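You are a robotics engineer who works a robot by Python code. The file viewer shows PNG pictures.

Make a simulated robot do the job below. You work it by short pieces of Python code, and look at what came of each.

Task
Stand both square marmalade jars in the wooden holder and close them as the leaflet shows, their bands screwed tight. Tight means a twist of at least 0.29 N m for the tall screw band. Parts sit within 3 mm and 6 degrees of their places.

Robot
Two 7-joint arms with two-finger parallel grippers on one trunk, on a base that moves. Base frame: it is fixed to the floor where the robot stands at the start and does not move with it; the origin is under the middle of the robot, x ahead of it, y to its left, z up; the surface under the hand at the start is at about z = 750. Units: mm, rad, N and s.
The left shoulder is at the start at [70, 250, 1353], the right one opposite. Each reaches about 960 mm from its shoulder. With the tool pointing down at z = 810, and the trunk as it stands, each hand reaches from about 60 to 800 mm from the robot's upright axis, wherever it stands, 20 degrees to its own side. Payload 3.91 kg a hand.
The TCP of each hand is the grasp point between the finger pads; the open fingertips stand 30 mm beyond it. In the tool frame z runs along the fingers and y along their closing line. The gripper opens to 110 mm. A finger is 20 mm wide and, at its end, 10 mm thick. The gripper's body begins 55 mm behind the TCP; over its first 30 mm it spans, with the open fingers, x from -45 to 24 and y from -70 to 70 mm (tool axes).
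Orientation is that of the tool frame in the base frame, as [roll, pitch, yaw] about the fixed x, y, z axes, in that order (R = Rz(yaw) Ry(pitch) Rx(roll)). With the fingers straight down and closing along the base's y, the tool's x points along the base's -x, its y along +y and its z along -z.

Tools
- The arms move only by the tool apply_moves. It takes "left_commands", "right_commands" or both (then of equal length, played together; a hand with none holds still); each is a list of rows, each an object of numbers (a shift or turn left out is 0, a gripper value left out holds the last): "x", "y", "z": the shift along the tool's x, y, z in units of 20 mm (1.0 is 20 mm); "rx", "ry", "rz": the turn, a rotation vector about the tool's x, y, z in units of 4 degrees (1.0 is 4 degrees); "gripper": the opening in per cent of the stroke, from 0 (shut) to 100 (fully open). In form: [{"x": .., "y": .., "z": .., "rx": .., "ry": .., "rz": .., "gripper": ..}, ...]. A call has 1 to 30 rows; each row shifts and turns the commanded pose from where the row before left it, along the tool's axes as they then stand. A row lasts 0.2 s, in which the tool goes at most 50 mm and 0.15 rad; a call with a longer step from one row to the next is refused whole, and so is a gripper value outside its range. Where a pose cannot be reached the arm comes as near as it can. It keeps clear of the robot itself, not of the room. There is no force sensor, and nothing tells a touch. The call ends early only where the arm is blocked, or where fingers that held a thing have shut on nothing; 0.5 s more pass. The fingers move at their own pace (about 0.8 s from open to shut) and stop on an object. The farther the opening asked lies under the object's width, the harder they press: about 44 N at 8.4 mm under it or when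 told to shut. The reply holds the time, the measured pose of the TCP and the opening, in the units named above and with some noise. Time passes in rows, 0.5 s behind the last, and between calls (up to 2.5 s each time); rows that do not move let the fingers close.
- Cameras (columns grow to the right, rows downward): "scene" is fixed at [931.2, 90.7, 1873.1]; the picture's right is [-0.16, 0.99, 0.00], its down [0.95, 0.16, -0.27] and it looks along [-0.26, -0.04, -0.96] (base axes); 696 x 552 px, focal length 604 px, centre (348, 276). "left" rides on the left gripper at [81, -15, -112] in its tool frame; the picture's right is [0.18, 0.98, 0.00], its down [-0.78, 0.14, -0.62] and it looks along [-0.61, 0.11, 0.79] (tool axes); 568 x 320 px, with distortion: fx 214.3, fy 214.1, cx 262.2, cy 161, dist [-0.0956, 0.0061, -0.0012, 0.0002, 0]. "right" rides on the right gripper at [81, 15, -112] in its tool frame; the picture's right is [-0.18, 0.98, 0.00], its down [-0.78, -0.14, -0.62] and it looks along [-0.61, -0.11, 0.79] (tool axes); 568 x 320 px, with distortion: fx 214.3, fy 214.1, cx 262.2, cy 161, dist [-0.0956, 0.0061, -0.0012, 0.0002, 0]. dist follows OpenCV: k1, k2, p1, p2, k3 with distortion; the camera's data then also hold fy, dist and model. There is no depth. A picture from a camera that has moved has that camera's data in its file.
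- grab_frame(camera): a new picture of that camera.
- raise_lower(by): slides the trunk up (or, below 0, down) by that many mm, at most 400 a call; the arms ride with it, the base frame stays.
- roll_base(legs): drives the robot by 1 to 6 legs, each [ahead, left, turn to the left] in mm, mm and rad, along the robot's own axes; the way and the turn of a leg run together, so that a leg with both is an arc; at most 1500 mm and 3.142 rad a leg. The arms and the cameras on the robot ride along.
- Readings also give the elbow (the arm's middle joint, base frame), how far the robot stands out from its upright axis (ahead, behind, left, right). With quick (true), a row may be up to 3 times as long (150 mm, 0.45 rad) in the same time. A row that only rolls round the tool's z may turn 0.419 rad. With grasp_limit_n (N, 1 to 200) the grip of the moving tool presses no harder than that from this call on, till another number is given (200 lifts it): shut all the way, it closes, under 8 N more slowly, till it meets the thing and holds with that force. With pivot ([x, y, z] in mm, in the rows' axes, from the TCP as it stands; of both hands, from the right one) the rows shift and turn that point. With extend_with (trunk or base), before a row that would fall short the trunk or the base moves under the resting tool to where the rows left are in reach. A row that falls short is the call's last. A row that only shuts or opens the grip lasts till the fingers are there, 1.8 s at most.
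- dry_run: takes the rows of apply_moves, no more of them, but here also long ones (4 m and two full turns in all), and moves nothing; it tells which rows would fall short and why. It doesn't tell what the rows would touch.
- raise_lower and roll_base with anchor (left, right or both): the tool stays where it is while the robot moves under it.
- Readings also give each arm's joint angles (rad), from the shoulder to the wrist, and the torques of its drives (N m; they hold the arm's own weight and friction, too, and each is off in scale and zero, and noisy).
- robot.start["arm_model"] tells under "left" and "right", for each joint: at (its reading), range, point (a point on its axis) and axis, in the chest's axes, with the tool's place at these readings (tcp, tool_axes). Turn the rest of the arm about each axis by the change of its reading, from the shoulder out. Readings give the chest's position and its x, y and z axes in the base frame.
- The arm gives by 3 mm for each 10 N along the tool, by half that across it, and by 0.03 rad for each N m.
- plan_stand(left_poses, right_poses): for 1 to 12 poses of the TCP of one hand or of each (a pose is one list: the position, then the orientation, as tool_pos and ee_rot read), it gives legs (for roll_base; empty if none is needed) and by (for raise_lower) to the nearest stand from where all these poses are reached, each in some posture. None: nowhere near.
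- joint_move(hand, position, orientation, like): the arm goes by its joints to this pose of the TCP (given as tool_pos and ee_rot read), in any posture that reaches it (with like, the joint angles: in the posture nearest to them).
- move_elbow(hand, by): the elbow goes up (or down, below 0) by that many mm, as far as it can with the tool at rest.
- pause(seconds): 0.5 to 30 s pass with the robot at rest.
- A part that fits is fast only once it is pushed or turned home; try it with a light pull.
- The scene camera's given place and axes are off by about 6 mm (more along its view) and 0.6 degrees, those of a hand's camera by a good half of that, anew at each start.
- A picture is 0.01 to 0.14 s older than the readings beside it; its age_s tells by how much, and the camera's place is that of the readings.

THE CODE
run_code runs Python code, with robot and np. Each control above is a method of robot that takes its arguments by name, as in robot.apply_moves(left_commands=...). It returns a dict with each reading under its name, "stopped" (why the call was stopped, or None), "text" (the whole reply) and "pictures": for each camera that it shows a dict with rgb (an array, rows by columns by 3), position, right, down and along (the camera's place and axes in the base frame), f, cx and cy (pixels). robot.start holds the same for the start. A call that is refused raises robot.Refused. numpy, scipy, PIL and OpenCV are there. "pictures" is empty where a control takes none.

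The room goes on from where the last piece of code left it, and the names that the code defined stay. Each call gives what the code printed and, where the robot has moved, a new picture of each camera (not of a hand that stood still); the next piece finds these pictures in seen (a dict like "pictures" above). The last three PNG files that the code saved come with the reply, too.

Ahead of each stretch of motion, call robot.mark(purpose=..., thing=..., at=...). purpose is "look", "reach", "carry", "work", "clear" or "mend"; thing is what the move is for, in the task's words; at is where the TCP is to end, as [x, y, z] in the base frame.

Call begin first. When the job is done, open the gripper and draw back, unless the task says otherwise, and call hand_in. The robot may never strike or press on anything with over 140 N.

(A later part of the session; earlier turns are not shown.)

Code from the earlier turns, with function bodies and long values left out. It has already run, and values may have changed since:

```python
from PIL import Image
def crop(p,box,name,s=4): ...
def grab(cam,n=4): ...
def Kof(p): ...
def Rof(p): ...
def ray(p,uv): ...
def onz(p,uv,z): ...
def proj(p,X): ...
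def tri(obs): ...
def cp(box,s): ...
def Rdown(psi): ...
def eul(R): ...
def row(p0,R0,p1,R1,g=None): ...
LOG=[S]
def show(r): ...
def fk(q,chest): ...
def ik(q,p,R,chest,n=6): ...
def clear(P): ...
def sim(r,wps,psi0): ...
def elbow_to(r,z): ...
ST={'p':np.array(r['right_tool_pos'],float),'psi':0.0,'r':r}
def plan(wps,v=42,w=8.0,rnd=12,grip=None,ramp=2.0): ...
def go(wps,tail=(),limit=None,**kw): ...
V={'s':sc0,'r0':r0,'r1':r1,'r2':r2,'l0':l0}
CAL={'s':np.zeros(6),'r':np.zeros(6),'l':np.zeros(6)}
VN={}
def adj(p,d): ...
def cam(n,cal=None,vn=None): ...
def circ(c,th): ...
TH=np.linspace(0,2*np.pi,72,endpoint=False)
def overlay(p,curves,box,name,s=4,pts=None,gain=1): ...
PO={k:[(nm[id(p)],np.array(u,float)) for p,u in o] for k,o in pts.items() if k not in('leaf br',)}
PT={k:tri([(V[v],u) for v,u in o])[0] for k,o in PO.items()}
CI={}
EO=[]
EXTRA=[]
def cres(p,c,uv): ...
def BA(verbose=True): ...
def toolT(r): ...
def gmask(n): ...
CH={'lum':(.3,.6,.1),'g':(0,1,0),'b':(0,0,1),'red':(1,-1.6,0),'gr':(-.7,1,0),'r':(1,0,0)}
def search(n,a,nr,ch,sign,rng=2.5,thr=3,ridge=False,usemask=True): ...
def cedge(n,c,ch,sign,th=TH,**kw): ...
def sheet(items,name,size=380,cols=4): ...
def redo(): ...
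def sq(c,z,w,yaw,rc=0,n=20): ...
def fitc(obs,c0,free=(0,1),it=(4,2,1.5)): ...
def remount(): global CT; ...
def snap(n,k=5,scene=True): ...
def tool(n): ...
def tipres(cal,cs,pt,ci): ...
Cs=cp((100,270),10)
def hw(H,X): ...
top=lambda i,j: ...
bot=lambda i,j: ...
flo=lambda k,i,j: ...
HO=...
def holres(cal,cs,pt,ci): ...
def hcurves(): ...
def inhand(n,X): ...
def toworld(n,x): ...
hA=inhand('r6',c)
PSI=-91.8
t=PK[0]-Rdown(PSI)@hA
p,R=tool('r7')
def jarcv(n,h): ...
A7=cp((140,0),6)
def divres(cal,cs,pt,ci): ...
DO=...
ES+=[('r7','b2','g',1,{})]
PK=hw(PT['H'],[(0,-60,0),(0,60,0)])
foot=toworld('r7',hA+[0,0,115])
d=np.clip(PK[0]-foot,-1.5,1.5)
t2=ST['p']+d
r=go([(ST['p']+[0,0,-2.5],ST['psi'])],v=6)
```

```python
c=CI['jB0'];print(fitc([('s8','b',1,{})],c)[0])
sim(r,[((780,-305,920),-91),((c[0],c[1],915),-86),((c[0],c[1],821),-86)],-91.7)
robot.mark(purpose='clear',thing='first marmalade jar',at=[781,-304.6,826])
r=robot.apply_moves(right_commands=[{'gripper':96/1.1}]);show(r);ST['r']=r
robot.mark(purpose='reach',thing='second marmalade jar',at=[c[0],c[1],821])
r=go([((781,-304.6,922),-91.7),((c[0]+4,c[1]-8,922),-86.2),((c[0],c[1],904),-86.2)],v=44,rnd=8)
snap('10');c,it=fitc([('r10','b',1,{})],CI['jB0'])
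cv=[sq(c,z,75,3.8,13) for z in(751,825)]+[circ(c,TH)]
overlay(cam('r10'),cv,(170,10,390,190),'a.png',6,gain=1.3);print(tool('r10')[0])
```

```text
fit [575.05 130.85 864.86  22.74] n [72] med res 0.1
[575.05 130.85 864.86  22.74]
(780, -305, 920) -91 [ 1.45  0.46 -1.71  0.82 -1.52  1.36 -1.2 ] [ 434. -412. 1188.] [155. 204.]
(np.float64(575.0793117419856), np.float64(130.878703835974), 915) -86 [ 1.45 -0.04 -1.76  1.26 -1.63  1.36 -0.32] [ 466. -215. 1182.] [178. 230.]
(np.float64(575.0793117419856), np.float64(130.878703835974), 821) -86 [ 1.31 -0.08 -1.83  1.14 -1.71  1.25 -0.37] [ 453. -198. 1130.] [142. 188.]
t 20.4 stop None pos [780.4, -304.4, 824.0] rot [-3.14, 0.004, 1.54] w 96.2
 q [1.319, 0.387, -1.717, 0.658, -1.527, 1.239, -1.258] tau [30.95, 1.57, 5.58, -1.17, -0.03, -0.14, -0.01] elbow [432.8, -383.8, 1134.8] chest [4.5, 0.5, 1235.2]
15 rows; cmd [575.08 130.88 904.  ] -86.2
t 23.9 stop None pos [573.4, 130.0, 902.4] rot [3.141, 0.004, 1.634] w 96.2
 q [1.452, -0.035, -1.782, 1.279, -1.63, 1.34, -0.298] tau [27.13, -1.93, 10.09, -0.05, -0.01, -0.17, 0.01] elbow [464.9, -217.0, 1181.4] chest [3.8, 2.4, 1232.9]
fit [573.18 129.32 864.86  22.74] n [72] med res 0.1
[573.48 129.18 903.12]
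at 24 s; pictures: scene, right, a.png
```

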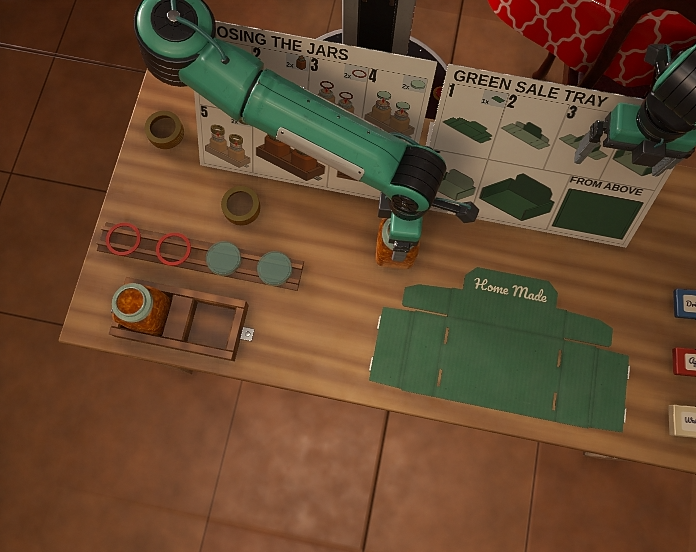

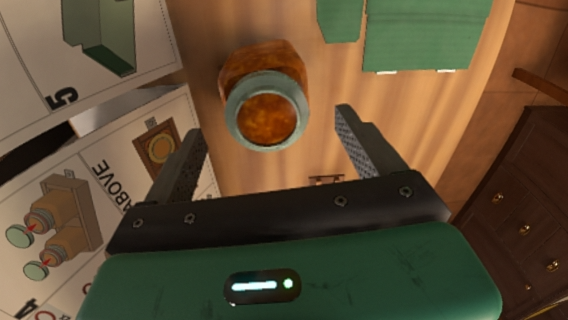

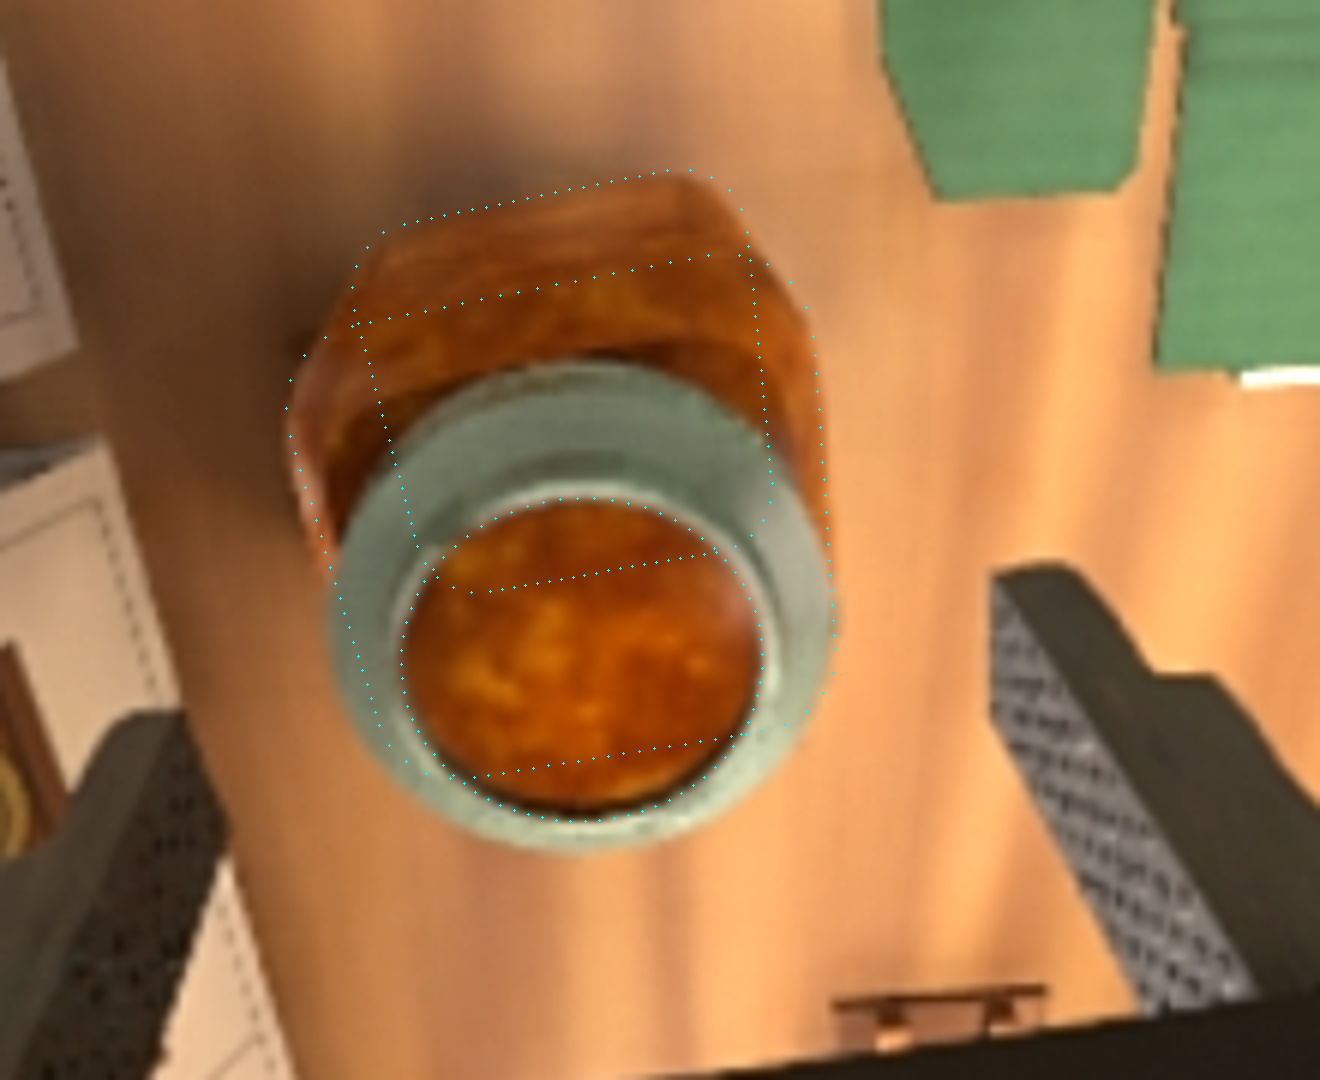

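```python
A10=cp((170,10),6)
PO['card c2'].append(('r10',A10(1160,368)))
CI['jA']=np.r_[780.2,-304.8,872.4,22.74]
ES+=[('r10','jB0','b',1,{'rng':4}),('r8','b2','g',1,{}),('r8','jA','b',1,{}),('s10','jA','b',1,{})];redo();BA(False);redo();BA(False)
print(adj(CT,CAL['r'])['position'],CI['jB0'],CI['jA'],tool('r10')[0],VN['r10'],hw(PT['H'],[(0,-60,0),(0,60,0)]))
d=CI['jB0'][:3]-tool('r10')[0];t=ST['p']+d;t[2]=821;print(t)
r=go([(t,-86.2)],v=28,tail=[{'gripper':0}],limit=32)
snap('11',scene=False);c,it=fitc([('r11','b',1,{})],CI['jB0']);hB=inhand('r11',c);print(hB,tool('r11')[0])
```

```text
rms 0.3040036246648549
rms 0.3127110137283644
[  77.31   10.04 -107.36] [573.77 130.56 866.03  22.66] [ 780.04 -304.53  872.32   22.62] [574.05 129.59 903.04] [ 0.5  -0.38 -0.22 -0.37 -0.21  0.21] [[ 779.99 -304.54    0.  ]
 [ 783.26 -184.59    0.  ]]
[574.79 131.85 821.  ]
6 rows; cmd [574.79 131.85 821.  ] -86.2
t 26.6 stop None pos [572.7, 131.4, 818.0] rot [-3.139, -0.003, 1.635] w 76.0
 q [1.33, -0.077, -1.847, 1.159, -1.696, 1.241, -0.347] tau [26.21, -1.72, 8.77, 0.05, -0.35, -0.32, 0.06] elbow [456.1, -198.6, 1131.9] chest [3.4, 2.9, 1232.9]
Traceback (most recent call last):
  File "code26", line 9, in <module>
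    snap('11',scene=False);c,it=fitc([('r11','b',1,{})],CI['jB0']);hB=inhand('r11',c);print(hB,tool('r11')[0])
                                ~~~~^^^^^^^^^^^^^^^^^^^^^^^^^^^^^^
  File "code15", line 11, in fitc
    s=least_squares(f,c[free],loss='cauchy',f_scale=.4);c[free]=s.x
  File "code15", line 10, in f
    d=c.copy();d[free]=x;return np.concatenate([cres(cam(n),d,uv) for n,uv in E])
                                ~~~~~~~~~~~~~~^^^^^^^^^^^^^^^^^^^^^^^^^^^^^^^^^^^
ValueError: need at least one array to concatenate
at 27 s; pictures: scene, right
```

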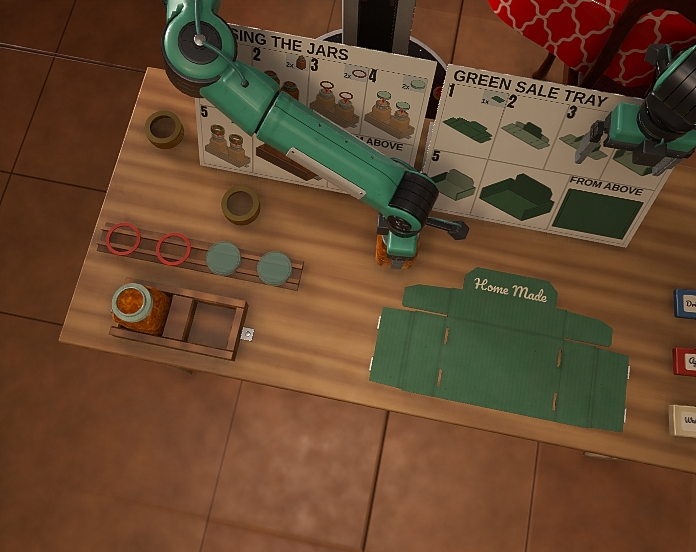

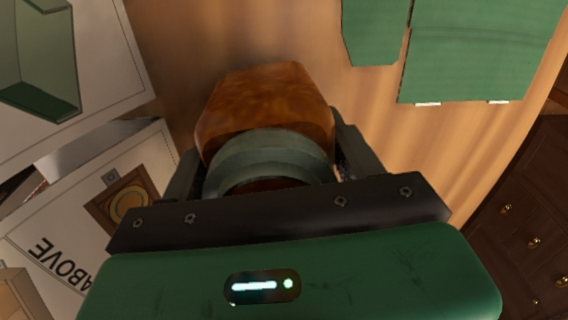

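```python
print(tool('r5')[0],tool('r11')[0])
def TC(n):
    q=adj(CT,CAL['r']);q['rgb']=V[n]['rgb'];return q
ims=[]
for n,h in(('r5',(0,0.2,-45.5)),('r11',(-2,0.2,-46.5))):
    ims.append(overlay(TC(n),[sq(h,h[2]+115,75,0,13),circ(np.r_[h,22.7],TH),circ(np.r_[h[:2],h[2]+8,33],TH)],(180,45,350,205),None,5,gain=1.6))
Image.fromarray(np.hstack(ims)).save('a.png')
```

```text
[555.65  14.23 819.39] [573.04 132.06 818.24]
at 27 s; pictures: a.png
```

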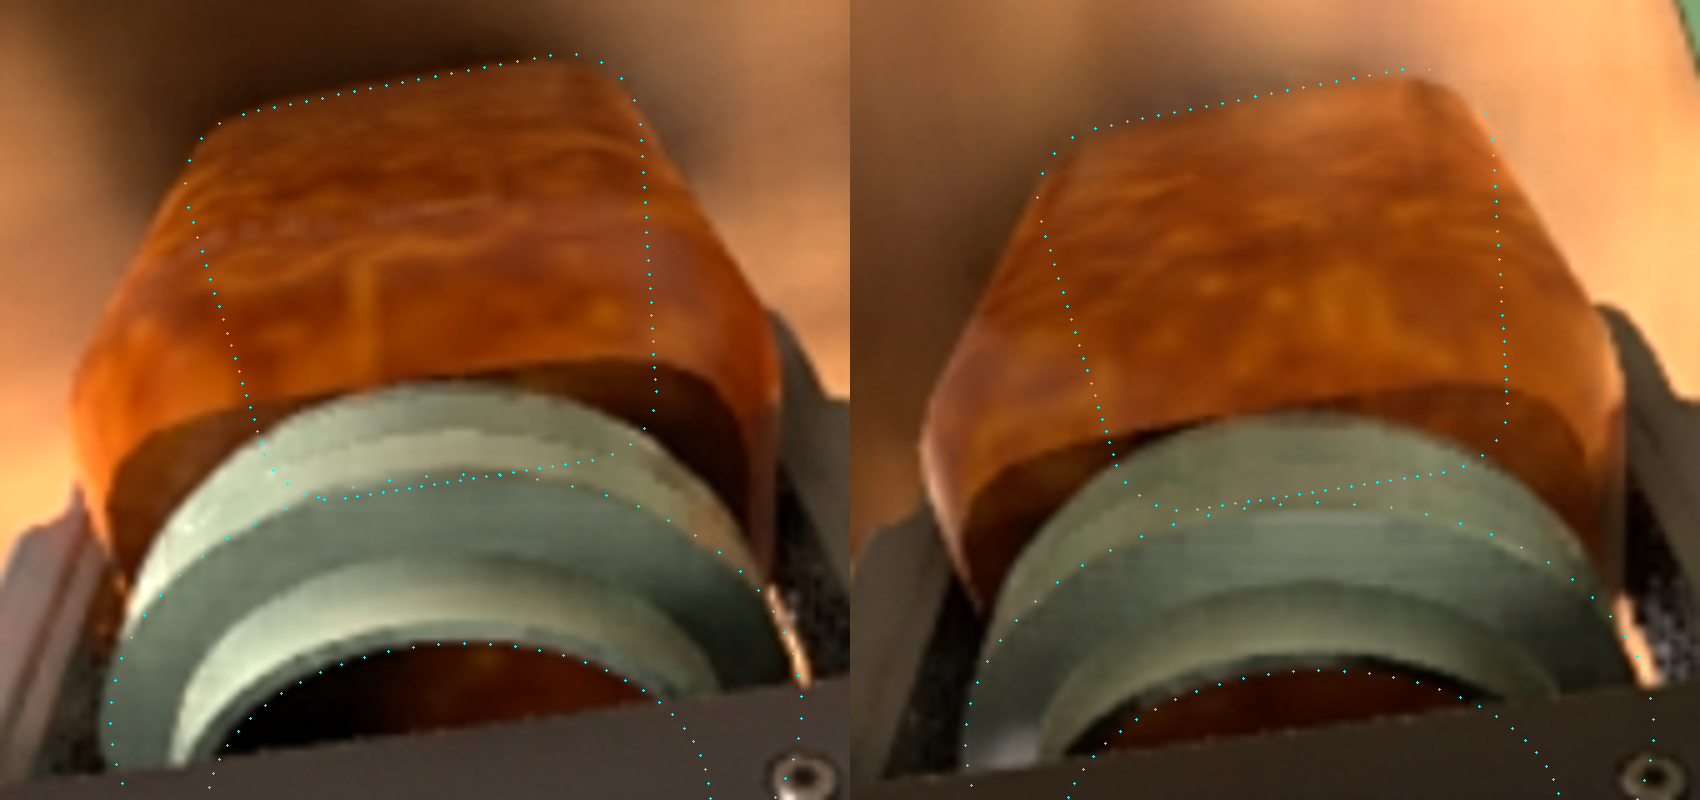

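```python
hB=np.array([-2.2,0.2,-46.5])
robot.mark(purpose='carry',thing='second marmalade jar',at=[783.4,-182.6,825])
p0=ST['p'].copy()
r=go([((p0[0],p0[1],868),-86.2),((780,-176,880),-91.7),((784.2,-182.3,862),-91.7)],v=38,rnd=9)
snap('12');p,R=tool('r12');print(p,np.degrees(eul(R)),toworld('r12',hB+[0,0,115]))
overlay(cam('r12'),hcurves()+jarcv('r12',hB),(140,0,400,180),'a.png',6,gain=1.4)
overlay(cam('s12'),hcurves()[:1]+jarcv('r12',hB),(80,250,285,370),'b.png',7,gain=1.3)
```

```text
13 rows; cmd [ 784.2 -182.3  862. ] -91.7
t 29.8 stop None pos [782.8, -182.4, 859.6] rot [-3.14, 0.001, 1.543] w 76.0
 q [1.381, 0.257, -1.731, 0.737, -1.545, 1.292, -1.051] tau [37.42, -0.85, 8.41, -1.43, 0.0, -0.1, -0.01] elbow [456.2, -333.1, 1157.6] chest [6.0, 1.5, 1232.7]
[ 782.39 -182.46  860.04] [-179.96    0.11   88.4 ] [ 782.47 -184.8   791.54]
at 30 s; pictures: scene, right, a.png, b.png
```

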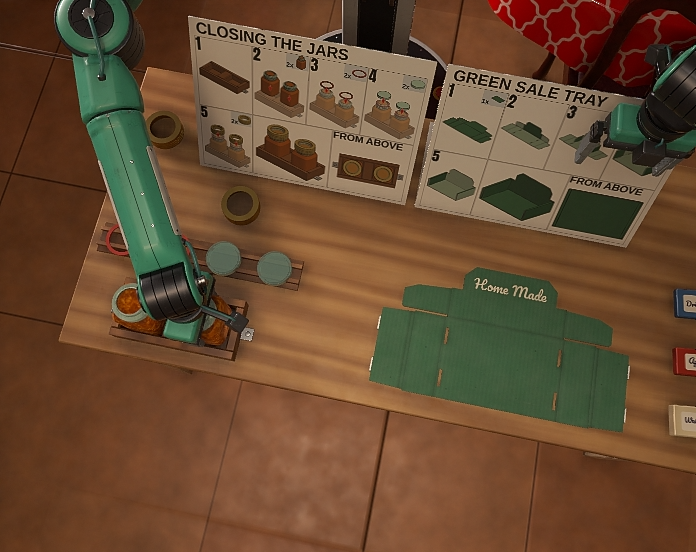

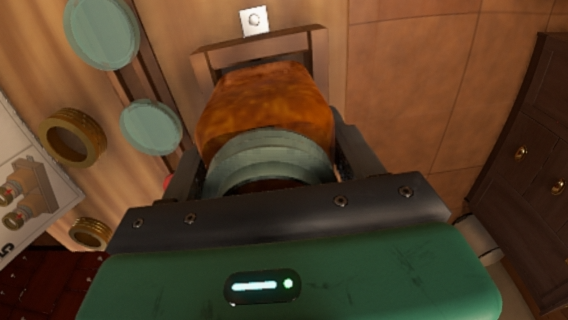

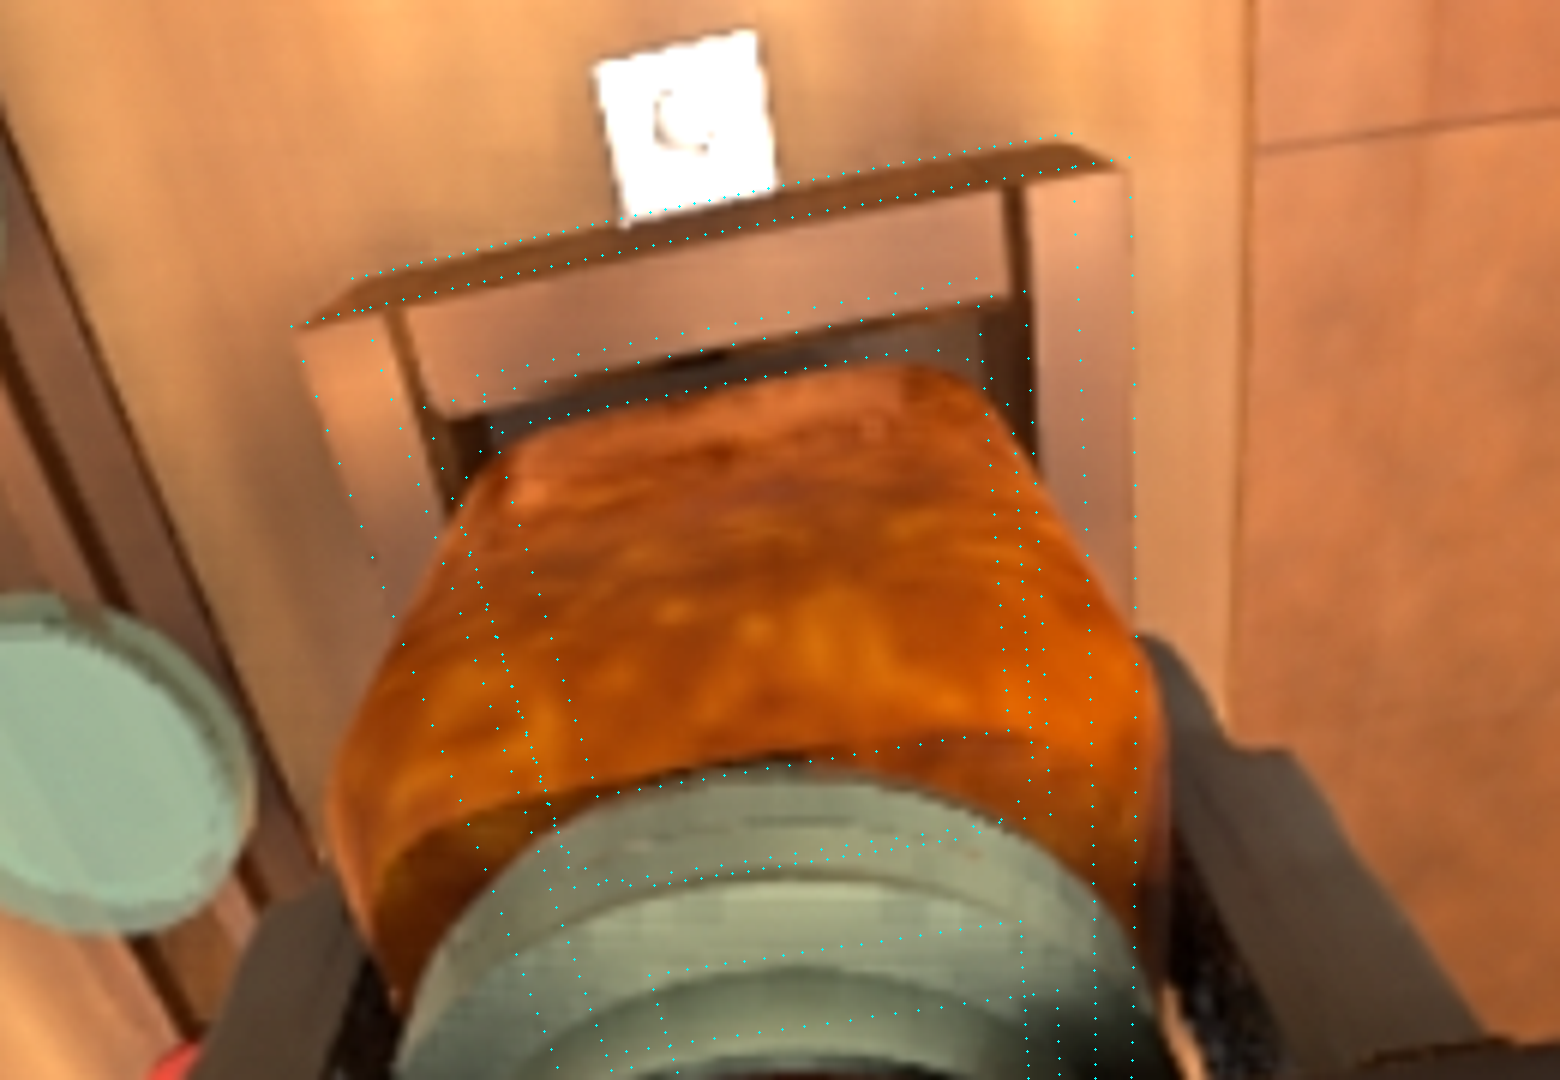

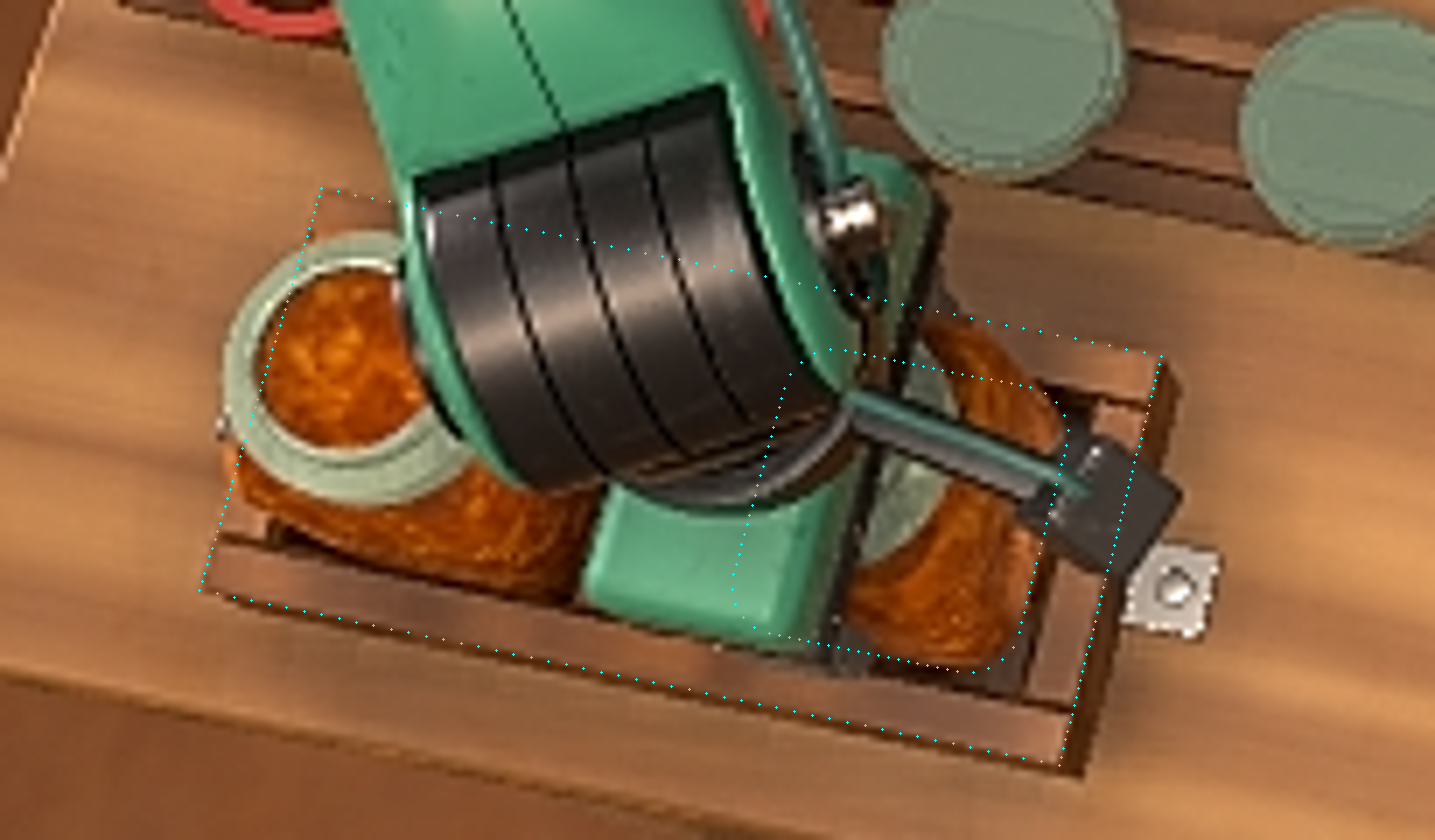

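```python
t2=ST['p']+[.3,-.8,0]
r=go([((t2[0],t2[1],856),-91.75),((t2[0],t2[1],824.3),-91.75)],v=9,rnd=2)
snap('13');print(tool('r13')[0])
crop(V['r13'],(20,0,220,230),'a.png',6);crop(V['r12'],(20,0,220,200),'b.png',6);crop(V['r8'],(0,0,200,220),'c.png',6)
```

```text
6 rows; cmd [ 784.5 -183.1  824.3] -91.75
t 31.3 stop None pos [784.1, -183.1, 827.1] rot [-3.14, -0.001, 1.541] w 76.0
 q [1.326, 0.211, -1.728, 0.628, -1.545, 1.253, -1.11] tau [29.75, -2.77, 5.52, -0.65, 0.28, -0.02, -0.06] elbow [452.6, -313.8, 1134.6] chest [5.5, 1.4, 1232.8]
[ 784.42 -182.96  827.3 ]
at 31 s; pictures: scene, right, a.png, b.png, c.png
```

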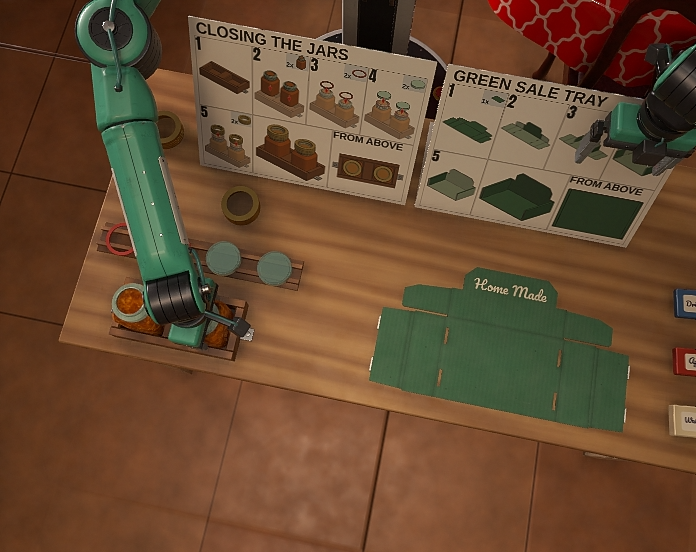

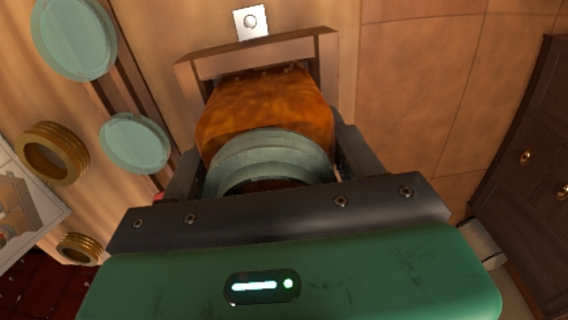

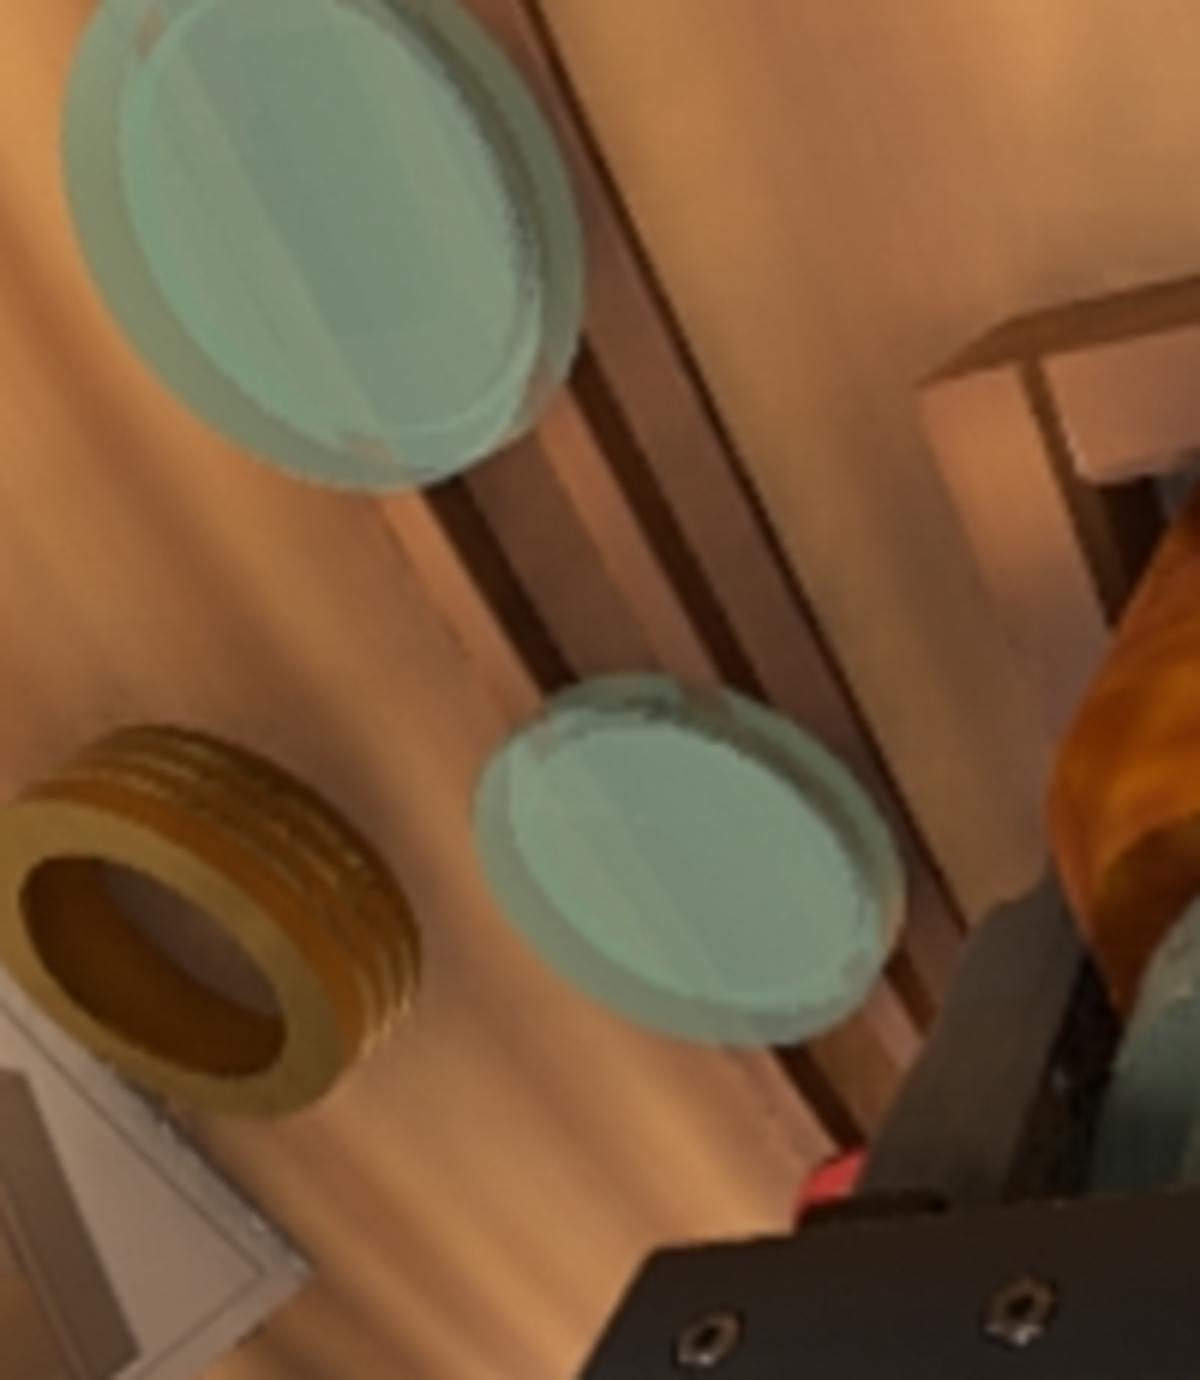

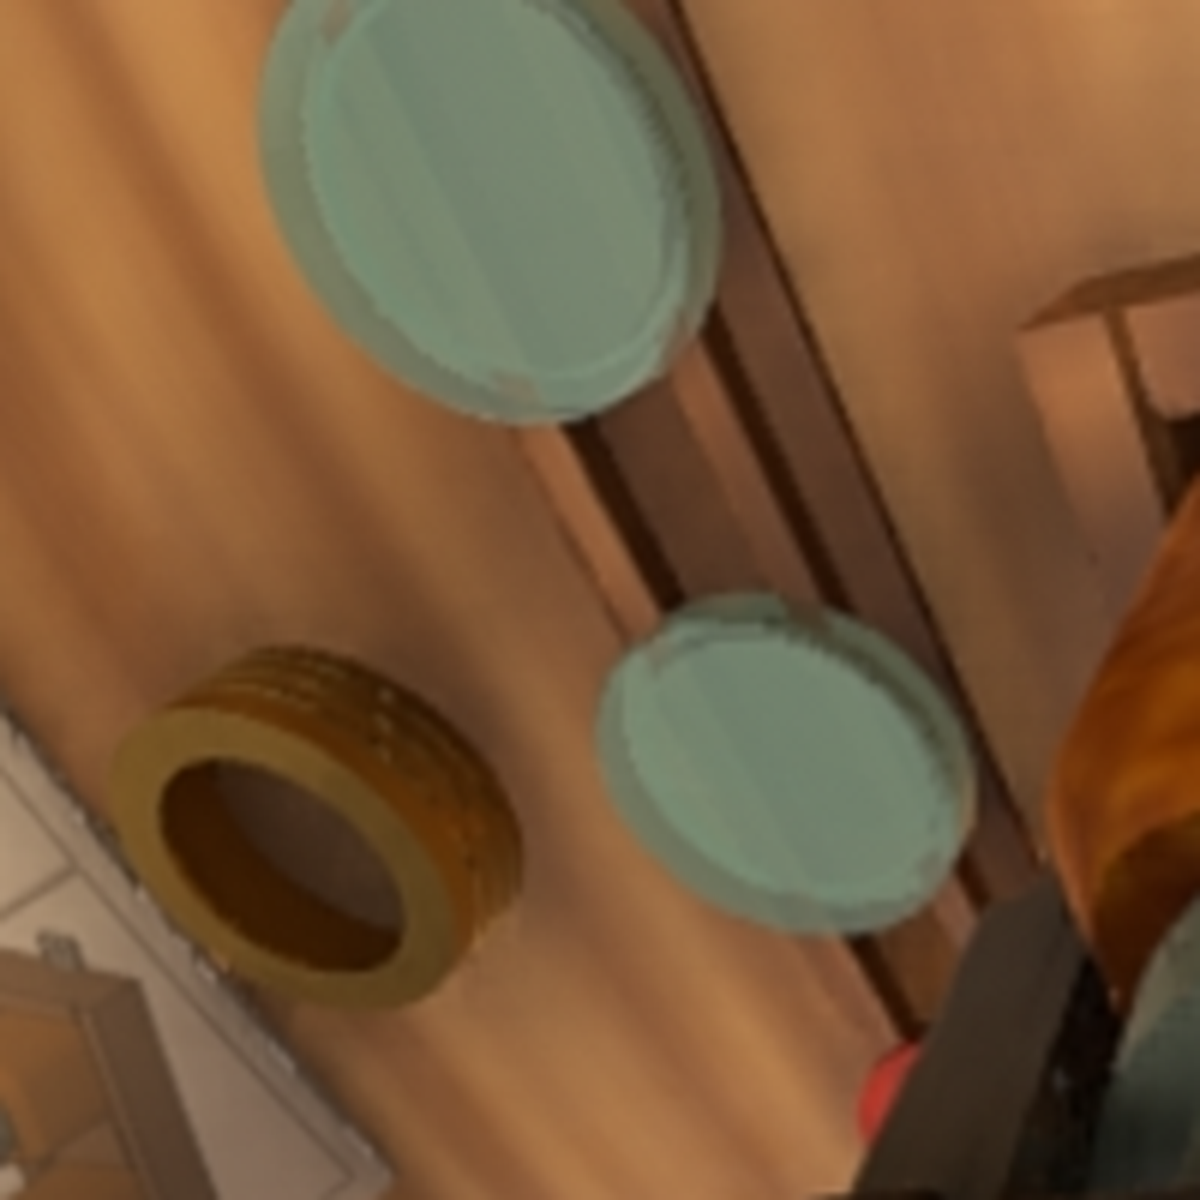

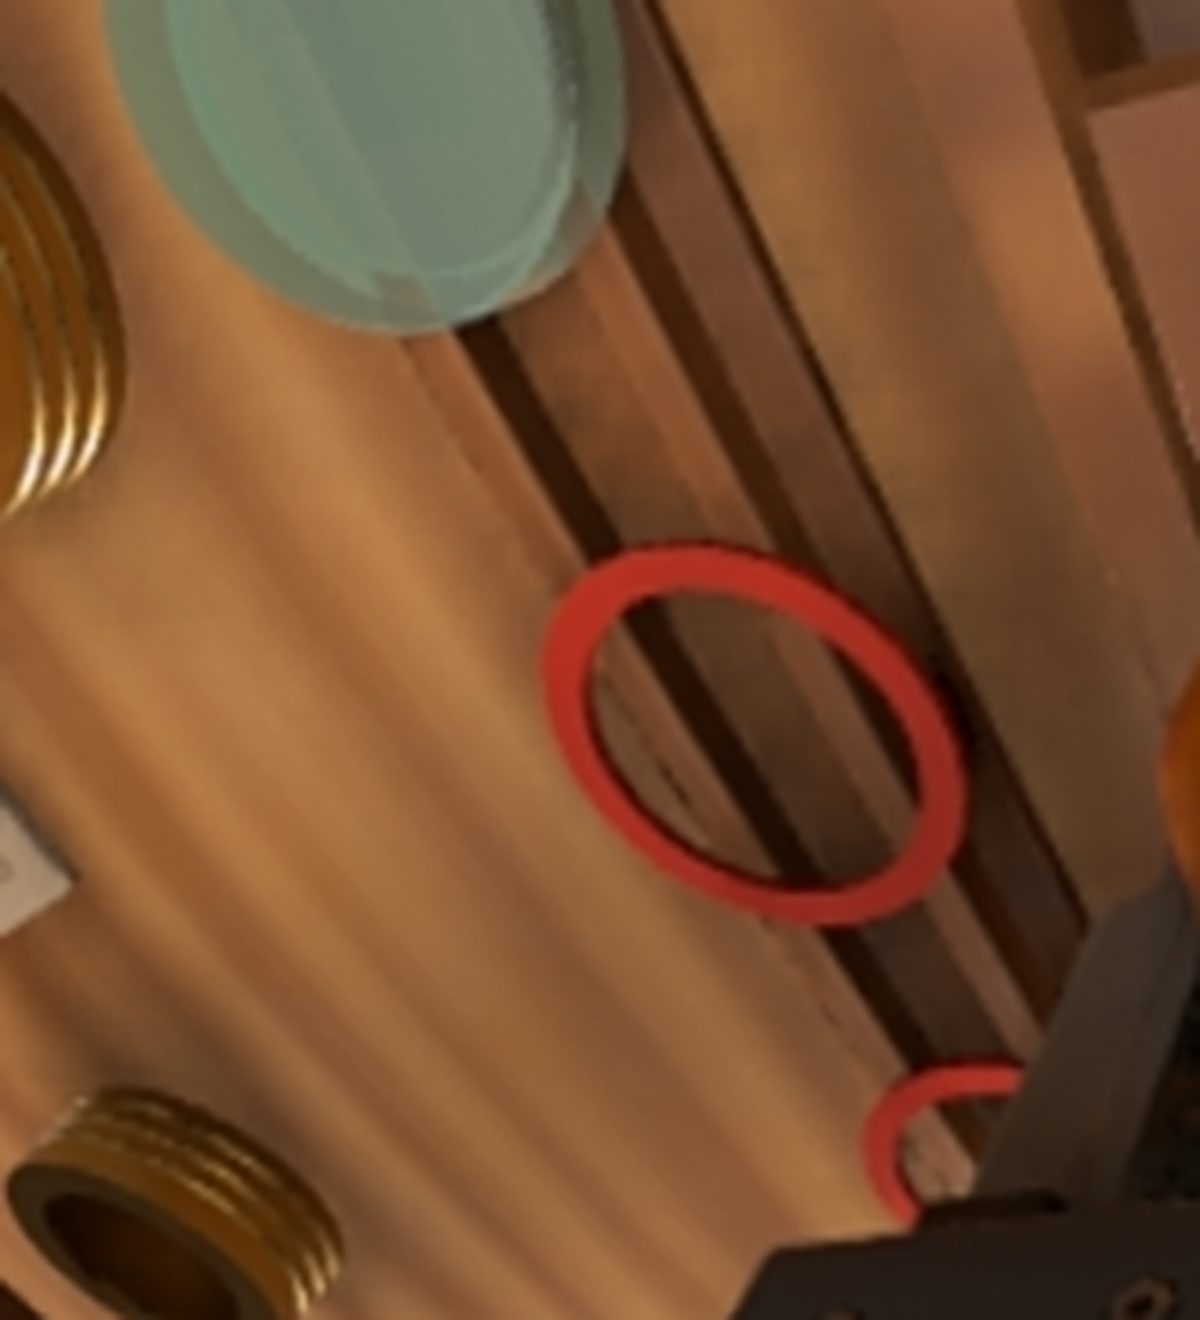

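```python
A12=cp((140,0),6)
HO+=[('r12',top(-1,1),A12(293,333)),('r12',top(1,1),A12(1128,167)),('r12',bot(-1,1),A12(355,283)),('r12',bot(1,1),A12(1066,141))]
PO['screwL'].append(('r12',A12(686,119)))
CH['ro']=(1,-.9,0)
ES=[e for e in ES if e[1] not in('g1','g2')]
CI['g1'][3]=CI['g2'][3]=32.5;CI['g1'][2]=CI['g2'][2]=765.5
ES+=[(n,'g2','ro',-1,{}) for n in('s','r0','r1','r2','r7','r8')]+[(n,'g1','ro',-1,{}) for n in('s','r0','r1','r4','r7','r8')]+[('r12','b1','g',1,{}),('r13','b1','g',1,{})]
redo();BA(False);redo();BA(False);print(adj(CT,CAL['r'])['position'],PT['H'],PT['tip']);print(CI)
gi,it=fitc([(n,'ro',1,{}) for n in('s','r7','r8','r2')],np.r_[CI['g2'][:3],26.5],free=(0,1,2,3),it=(2,1.5))
def far(n,c,half=80,near=False):
    d=np.array(c[:2])-cam(n)['position'][:2];a=np.arctan2(d[1],d[0])+(np.pi if near else 0);return a+np.radians(np.linspace(-half,half,33))
jb=CI['jB0']
led,it2=fitc([(n,'gr',-1,{'th':far(n,jb,70)}) for n in('r10','r4')],np.r_[jb[:2],jb[2]-8,33],free=(2,3))
LID={}
for k,vs in(('lid1',('s','r2','r7','r8','r12','r13')),('lid2',('s','r3','r4','r6','r12','r13'))):
    c=np.r_[PT[k][:2],771,32.]
    LID[k],it3=fitc([(n,'gr',-1,{'th':far(n,c)}) for n in vs],c,free=(0,1,2,3))
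    lb,it4=fitc([(n,'gr',-1,{'th':far(n,c,70,True)}) for n in vs if n!='r6'],LID[k]-[0,0,8,0],free=(2,3))
sheet(it[1:3]+it2+it3[-2:]+it4[-2:],'a.png',420,4)
print([(n,k,round(float(np.sqrt(np.mean(cres(cam(n),CI[k],uv)**2))),2)) for n,k,uv,s in EO])
overlay(cam('r5'),[circ(jb,TH),circ(led,TH),circ(np.r_[jb[:3],24.5],TH),circ(np.r_[led[:3],25.5],TH),circ(led-[0,0,14,0],TH)],(420,60,568,210),'b.png',8)
```

```text
rms 0.32811351828754315
rms 0.3303523807321967
[  76.98   10.02 -107.48] [ 781.43 -244.61   -1.6   784.85  750.24  758.86   54.97  114.86   38.34   60.23] [ 9.28 55.38 30.03]
{'b1': array([ 540.21, -182.88,  773.94,   25.53]), 'b2': array([ 406.1 , -370.83,  774.11,   25.61]), 'jA0': array([542.13, -51.  , 865.94,  22.4 ]), 'jB0': array([573.8 , 130.58, 865.97,  22.65]), 'jA1': array([554.53,  14.64, 865.84,  22.68]), 'g1': array([ 647.04, -390.91,  765.54,   33.48]), 'g2': array([ 650.03, -290.89,  765.39,   33.18]), 'jA': array([ 780.17, -303.81,  873.71,   22.56])}
fit [ 650.01 -290.71  765.68   26.28] n [72, 72, 72, 72] med res 0.1
fit [573.8  130.58 858.95  32.88] n [33, 30] med res 0.1
fit [ 653.11 -190.96  773.03   32.87] n [33, 33, 17, 19, 26, 26] med res 0.1
fit [ 653.11 -190.96  762.73   32.91] n [28, 29, 15, 16, 25, 25] med res 0.19
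fit [655.93 -91.21 773.1   32.69] n [33, 25, 15, 28, 29] med res 0.11
fit [655.93 -91.21 761.54  32.16] n [33, 31, 32, 21, 24] med res 0.2
[('s', 'b1', 0.2), ('r0', 'b1', 0.17), ('r1', 'b1', 0.2), ('r2', 'b1', 0.23), ('r3', 'b1', 0.18), ('s', 'b2', 0.12), ('r0', 'b2', 0.12), ('r1', 'b2', 0.16), ('r2', 'b2', 0.14), ('s', 'jA0', 0.12), ('r1', 'jA0', 0.21), ('s', 'jB0', 0.21), ('r3', 'jB0', 0.17), ('s3', 'jA1', 0.15), ('r3', 'jA1', 0.17), ('r4', 'b1', 0.17), ('r4', 'jA1', 0.19), ('r4', 'jB0', 0.15), ('r5', 'b1', 0.27), ('r5', 'jB0', 0.12), ('r6', 'b1', 0.17), ('r6', 'b2', 0.32), ('r7', 'b2', 0.81), ('r10', 'jB0', 0.17), ('r8', 'b2', 1.14), ('r8', 'jA', 0.15), ('s10', 'jA', 0.13), ('s', 'g2', 0.13), ('r0', 'g2', 0.32), ('r1', 'g2', 0.18), ('r2', 'g2', 0.19), ('r7', 'g2', 0.2), ('r8', 'g2', 0.2), ('s', 'g1', 0.24), ('r0', 'g1', 0.22), ('r1', 'g1', 0.19), ('r4', 'g1', 0.52), ('r12', 'b1', 0.15), ('r13', 'b1', 0.17)]
at 31 s; pictures: a.png, b.png
```

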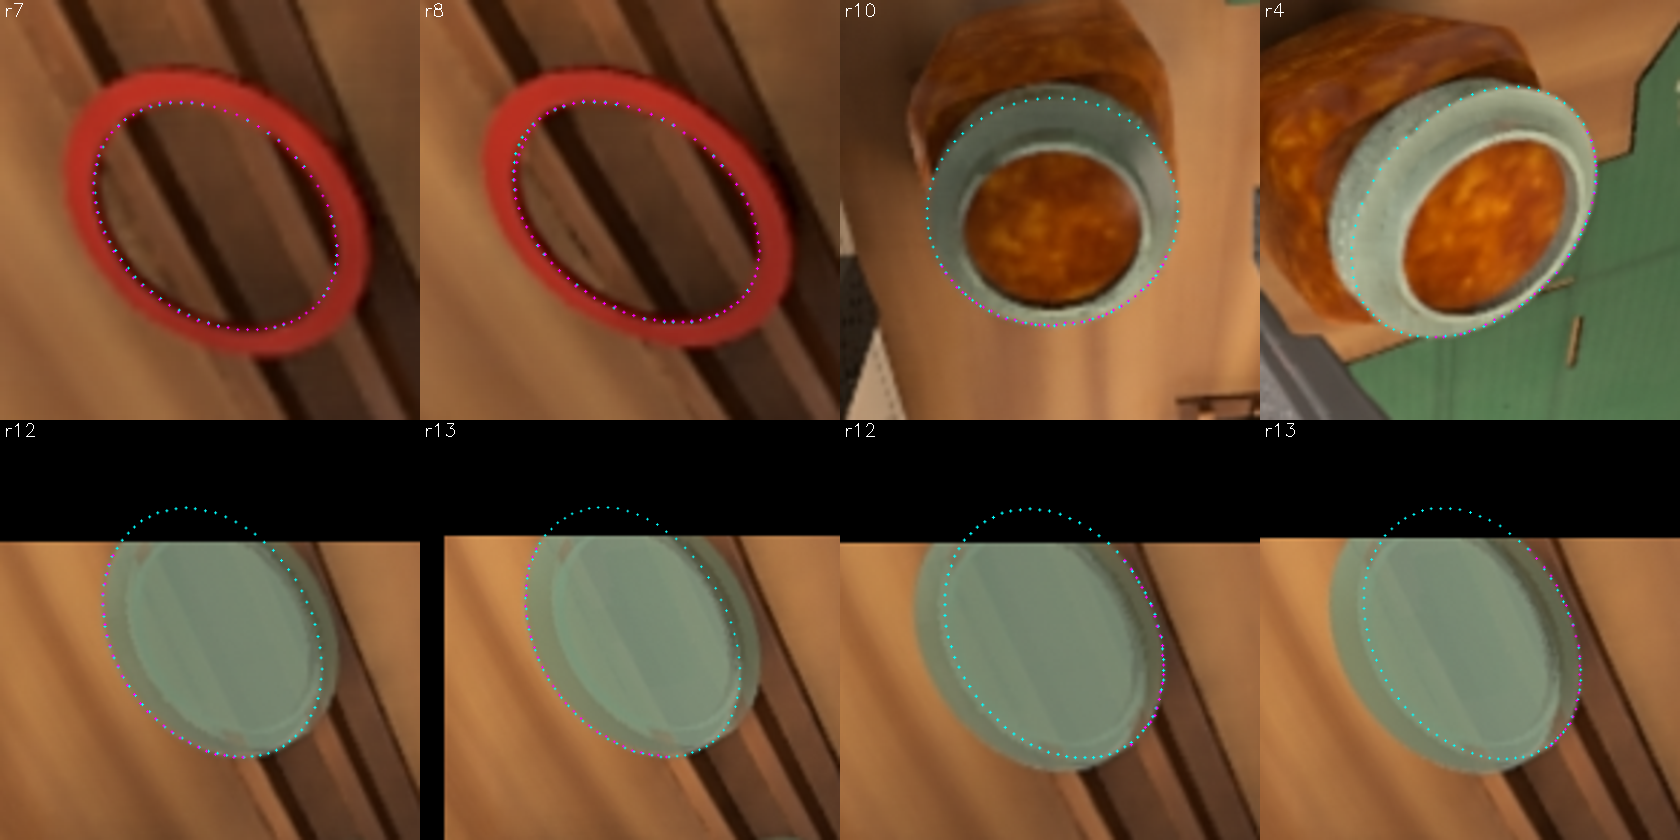

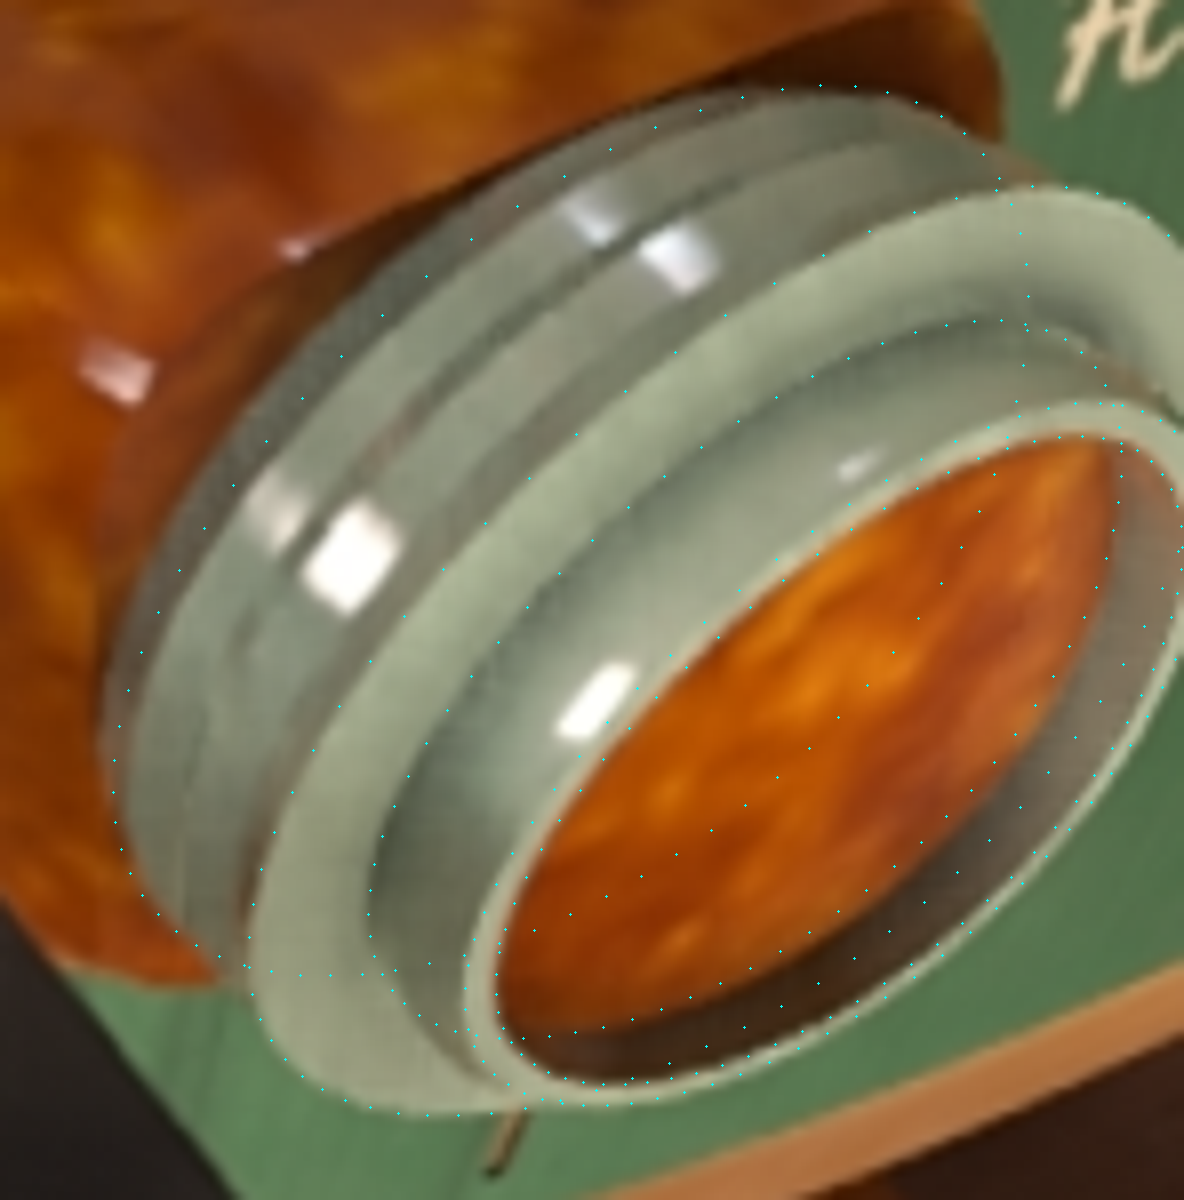

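```python
ES=[e for e in ES if (e[0],e[1]) not in(('r7','b2'),('r8','b2'),('r4','g1'))]
def grip(mm,limit=None):
    ex={} if limit is None else {'grasp_limit_n':limit}
    r=robot.apply_moves(right_commands=[{'gripper':mm/1.1}],**ex);show(r);ST['r']=r;LOG.append(r);return r
robot.mark(purpose='clear',thing='second marmalade jar',at=[784,-183,826])
r=grip(90)
g=CI['g2'];p0=ST['p'].copy()
robot.mark(purpose='reach',thing='first rubber ring',at=[g[0],g[1],790])
r=go([((p0[0],p0[1],922),-91.75),((g[0]+6,g[1]+5,918),-91.75),((g[0]+.8,g[1],812),-91.75)],v=40,rnd=9,grip={.6:82})
snap('14');c,it=fitc([('r14','ro',-1,{})],g);print(tool('r14')[0],inhand('r14',c))
cb,it2=fitc([('s14','b',1,{})],np.r_[783.5,-184.5,CI['jA'][2:]])
sheet(it+it2,'a.png',600,2)
```

```text
t 32.1 stop None pos [783.9, -182.7, 821.6] rot [-3.137, 0.0, 1.543] w 89.8
 q [1.321, 0.206, -1.73, 0.62, -1.545, 1.25, -1.114] tau [32.31, -0.51, 5.52, -0.94, -0.01, -0.11, 0.04] elbow [454.8, -312.1, 1130.8] chest [5.9, 1.5, 1232.5]
11 rows; cmd [ 650.83 -290.89  812.  ] -91.75
t 35.4 stop None pos [649.7, -291.4, 810.1] rot [3.14, 0.002, 1.54] w 82.8
 q [1.344, 0.709, -1.822, 1.372, -1.677, 1.145, -0.833] tau [26.03, 1.25, 9.4, -0.12, -0.02, -0.03, 0.04] elbow [378.0, -496.0, 1154.9] chest [3.7, 1.1, 1231.6]
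fit [ 649.75 -290.97  765.39   33.18] n [72] med res 0.1
[ 649.82 -291.3   810.44] [ 0.43 -0.13 45.04]
fit [ 784.03 -185.29  873.71   22.56] n [72] med res 0.09
at 35 s; pictures: scene, right, a.png
```

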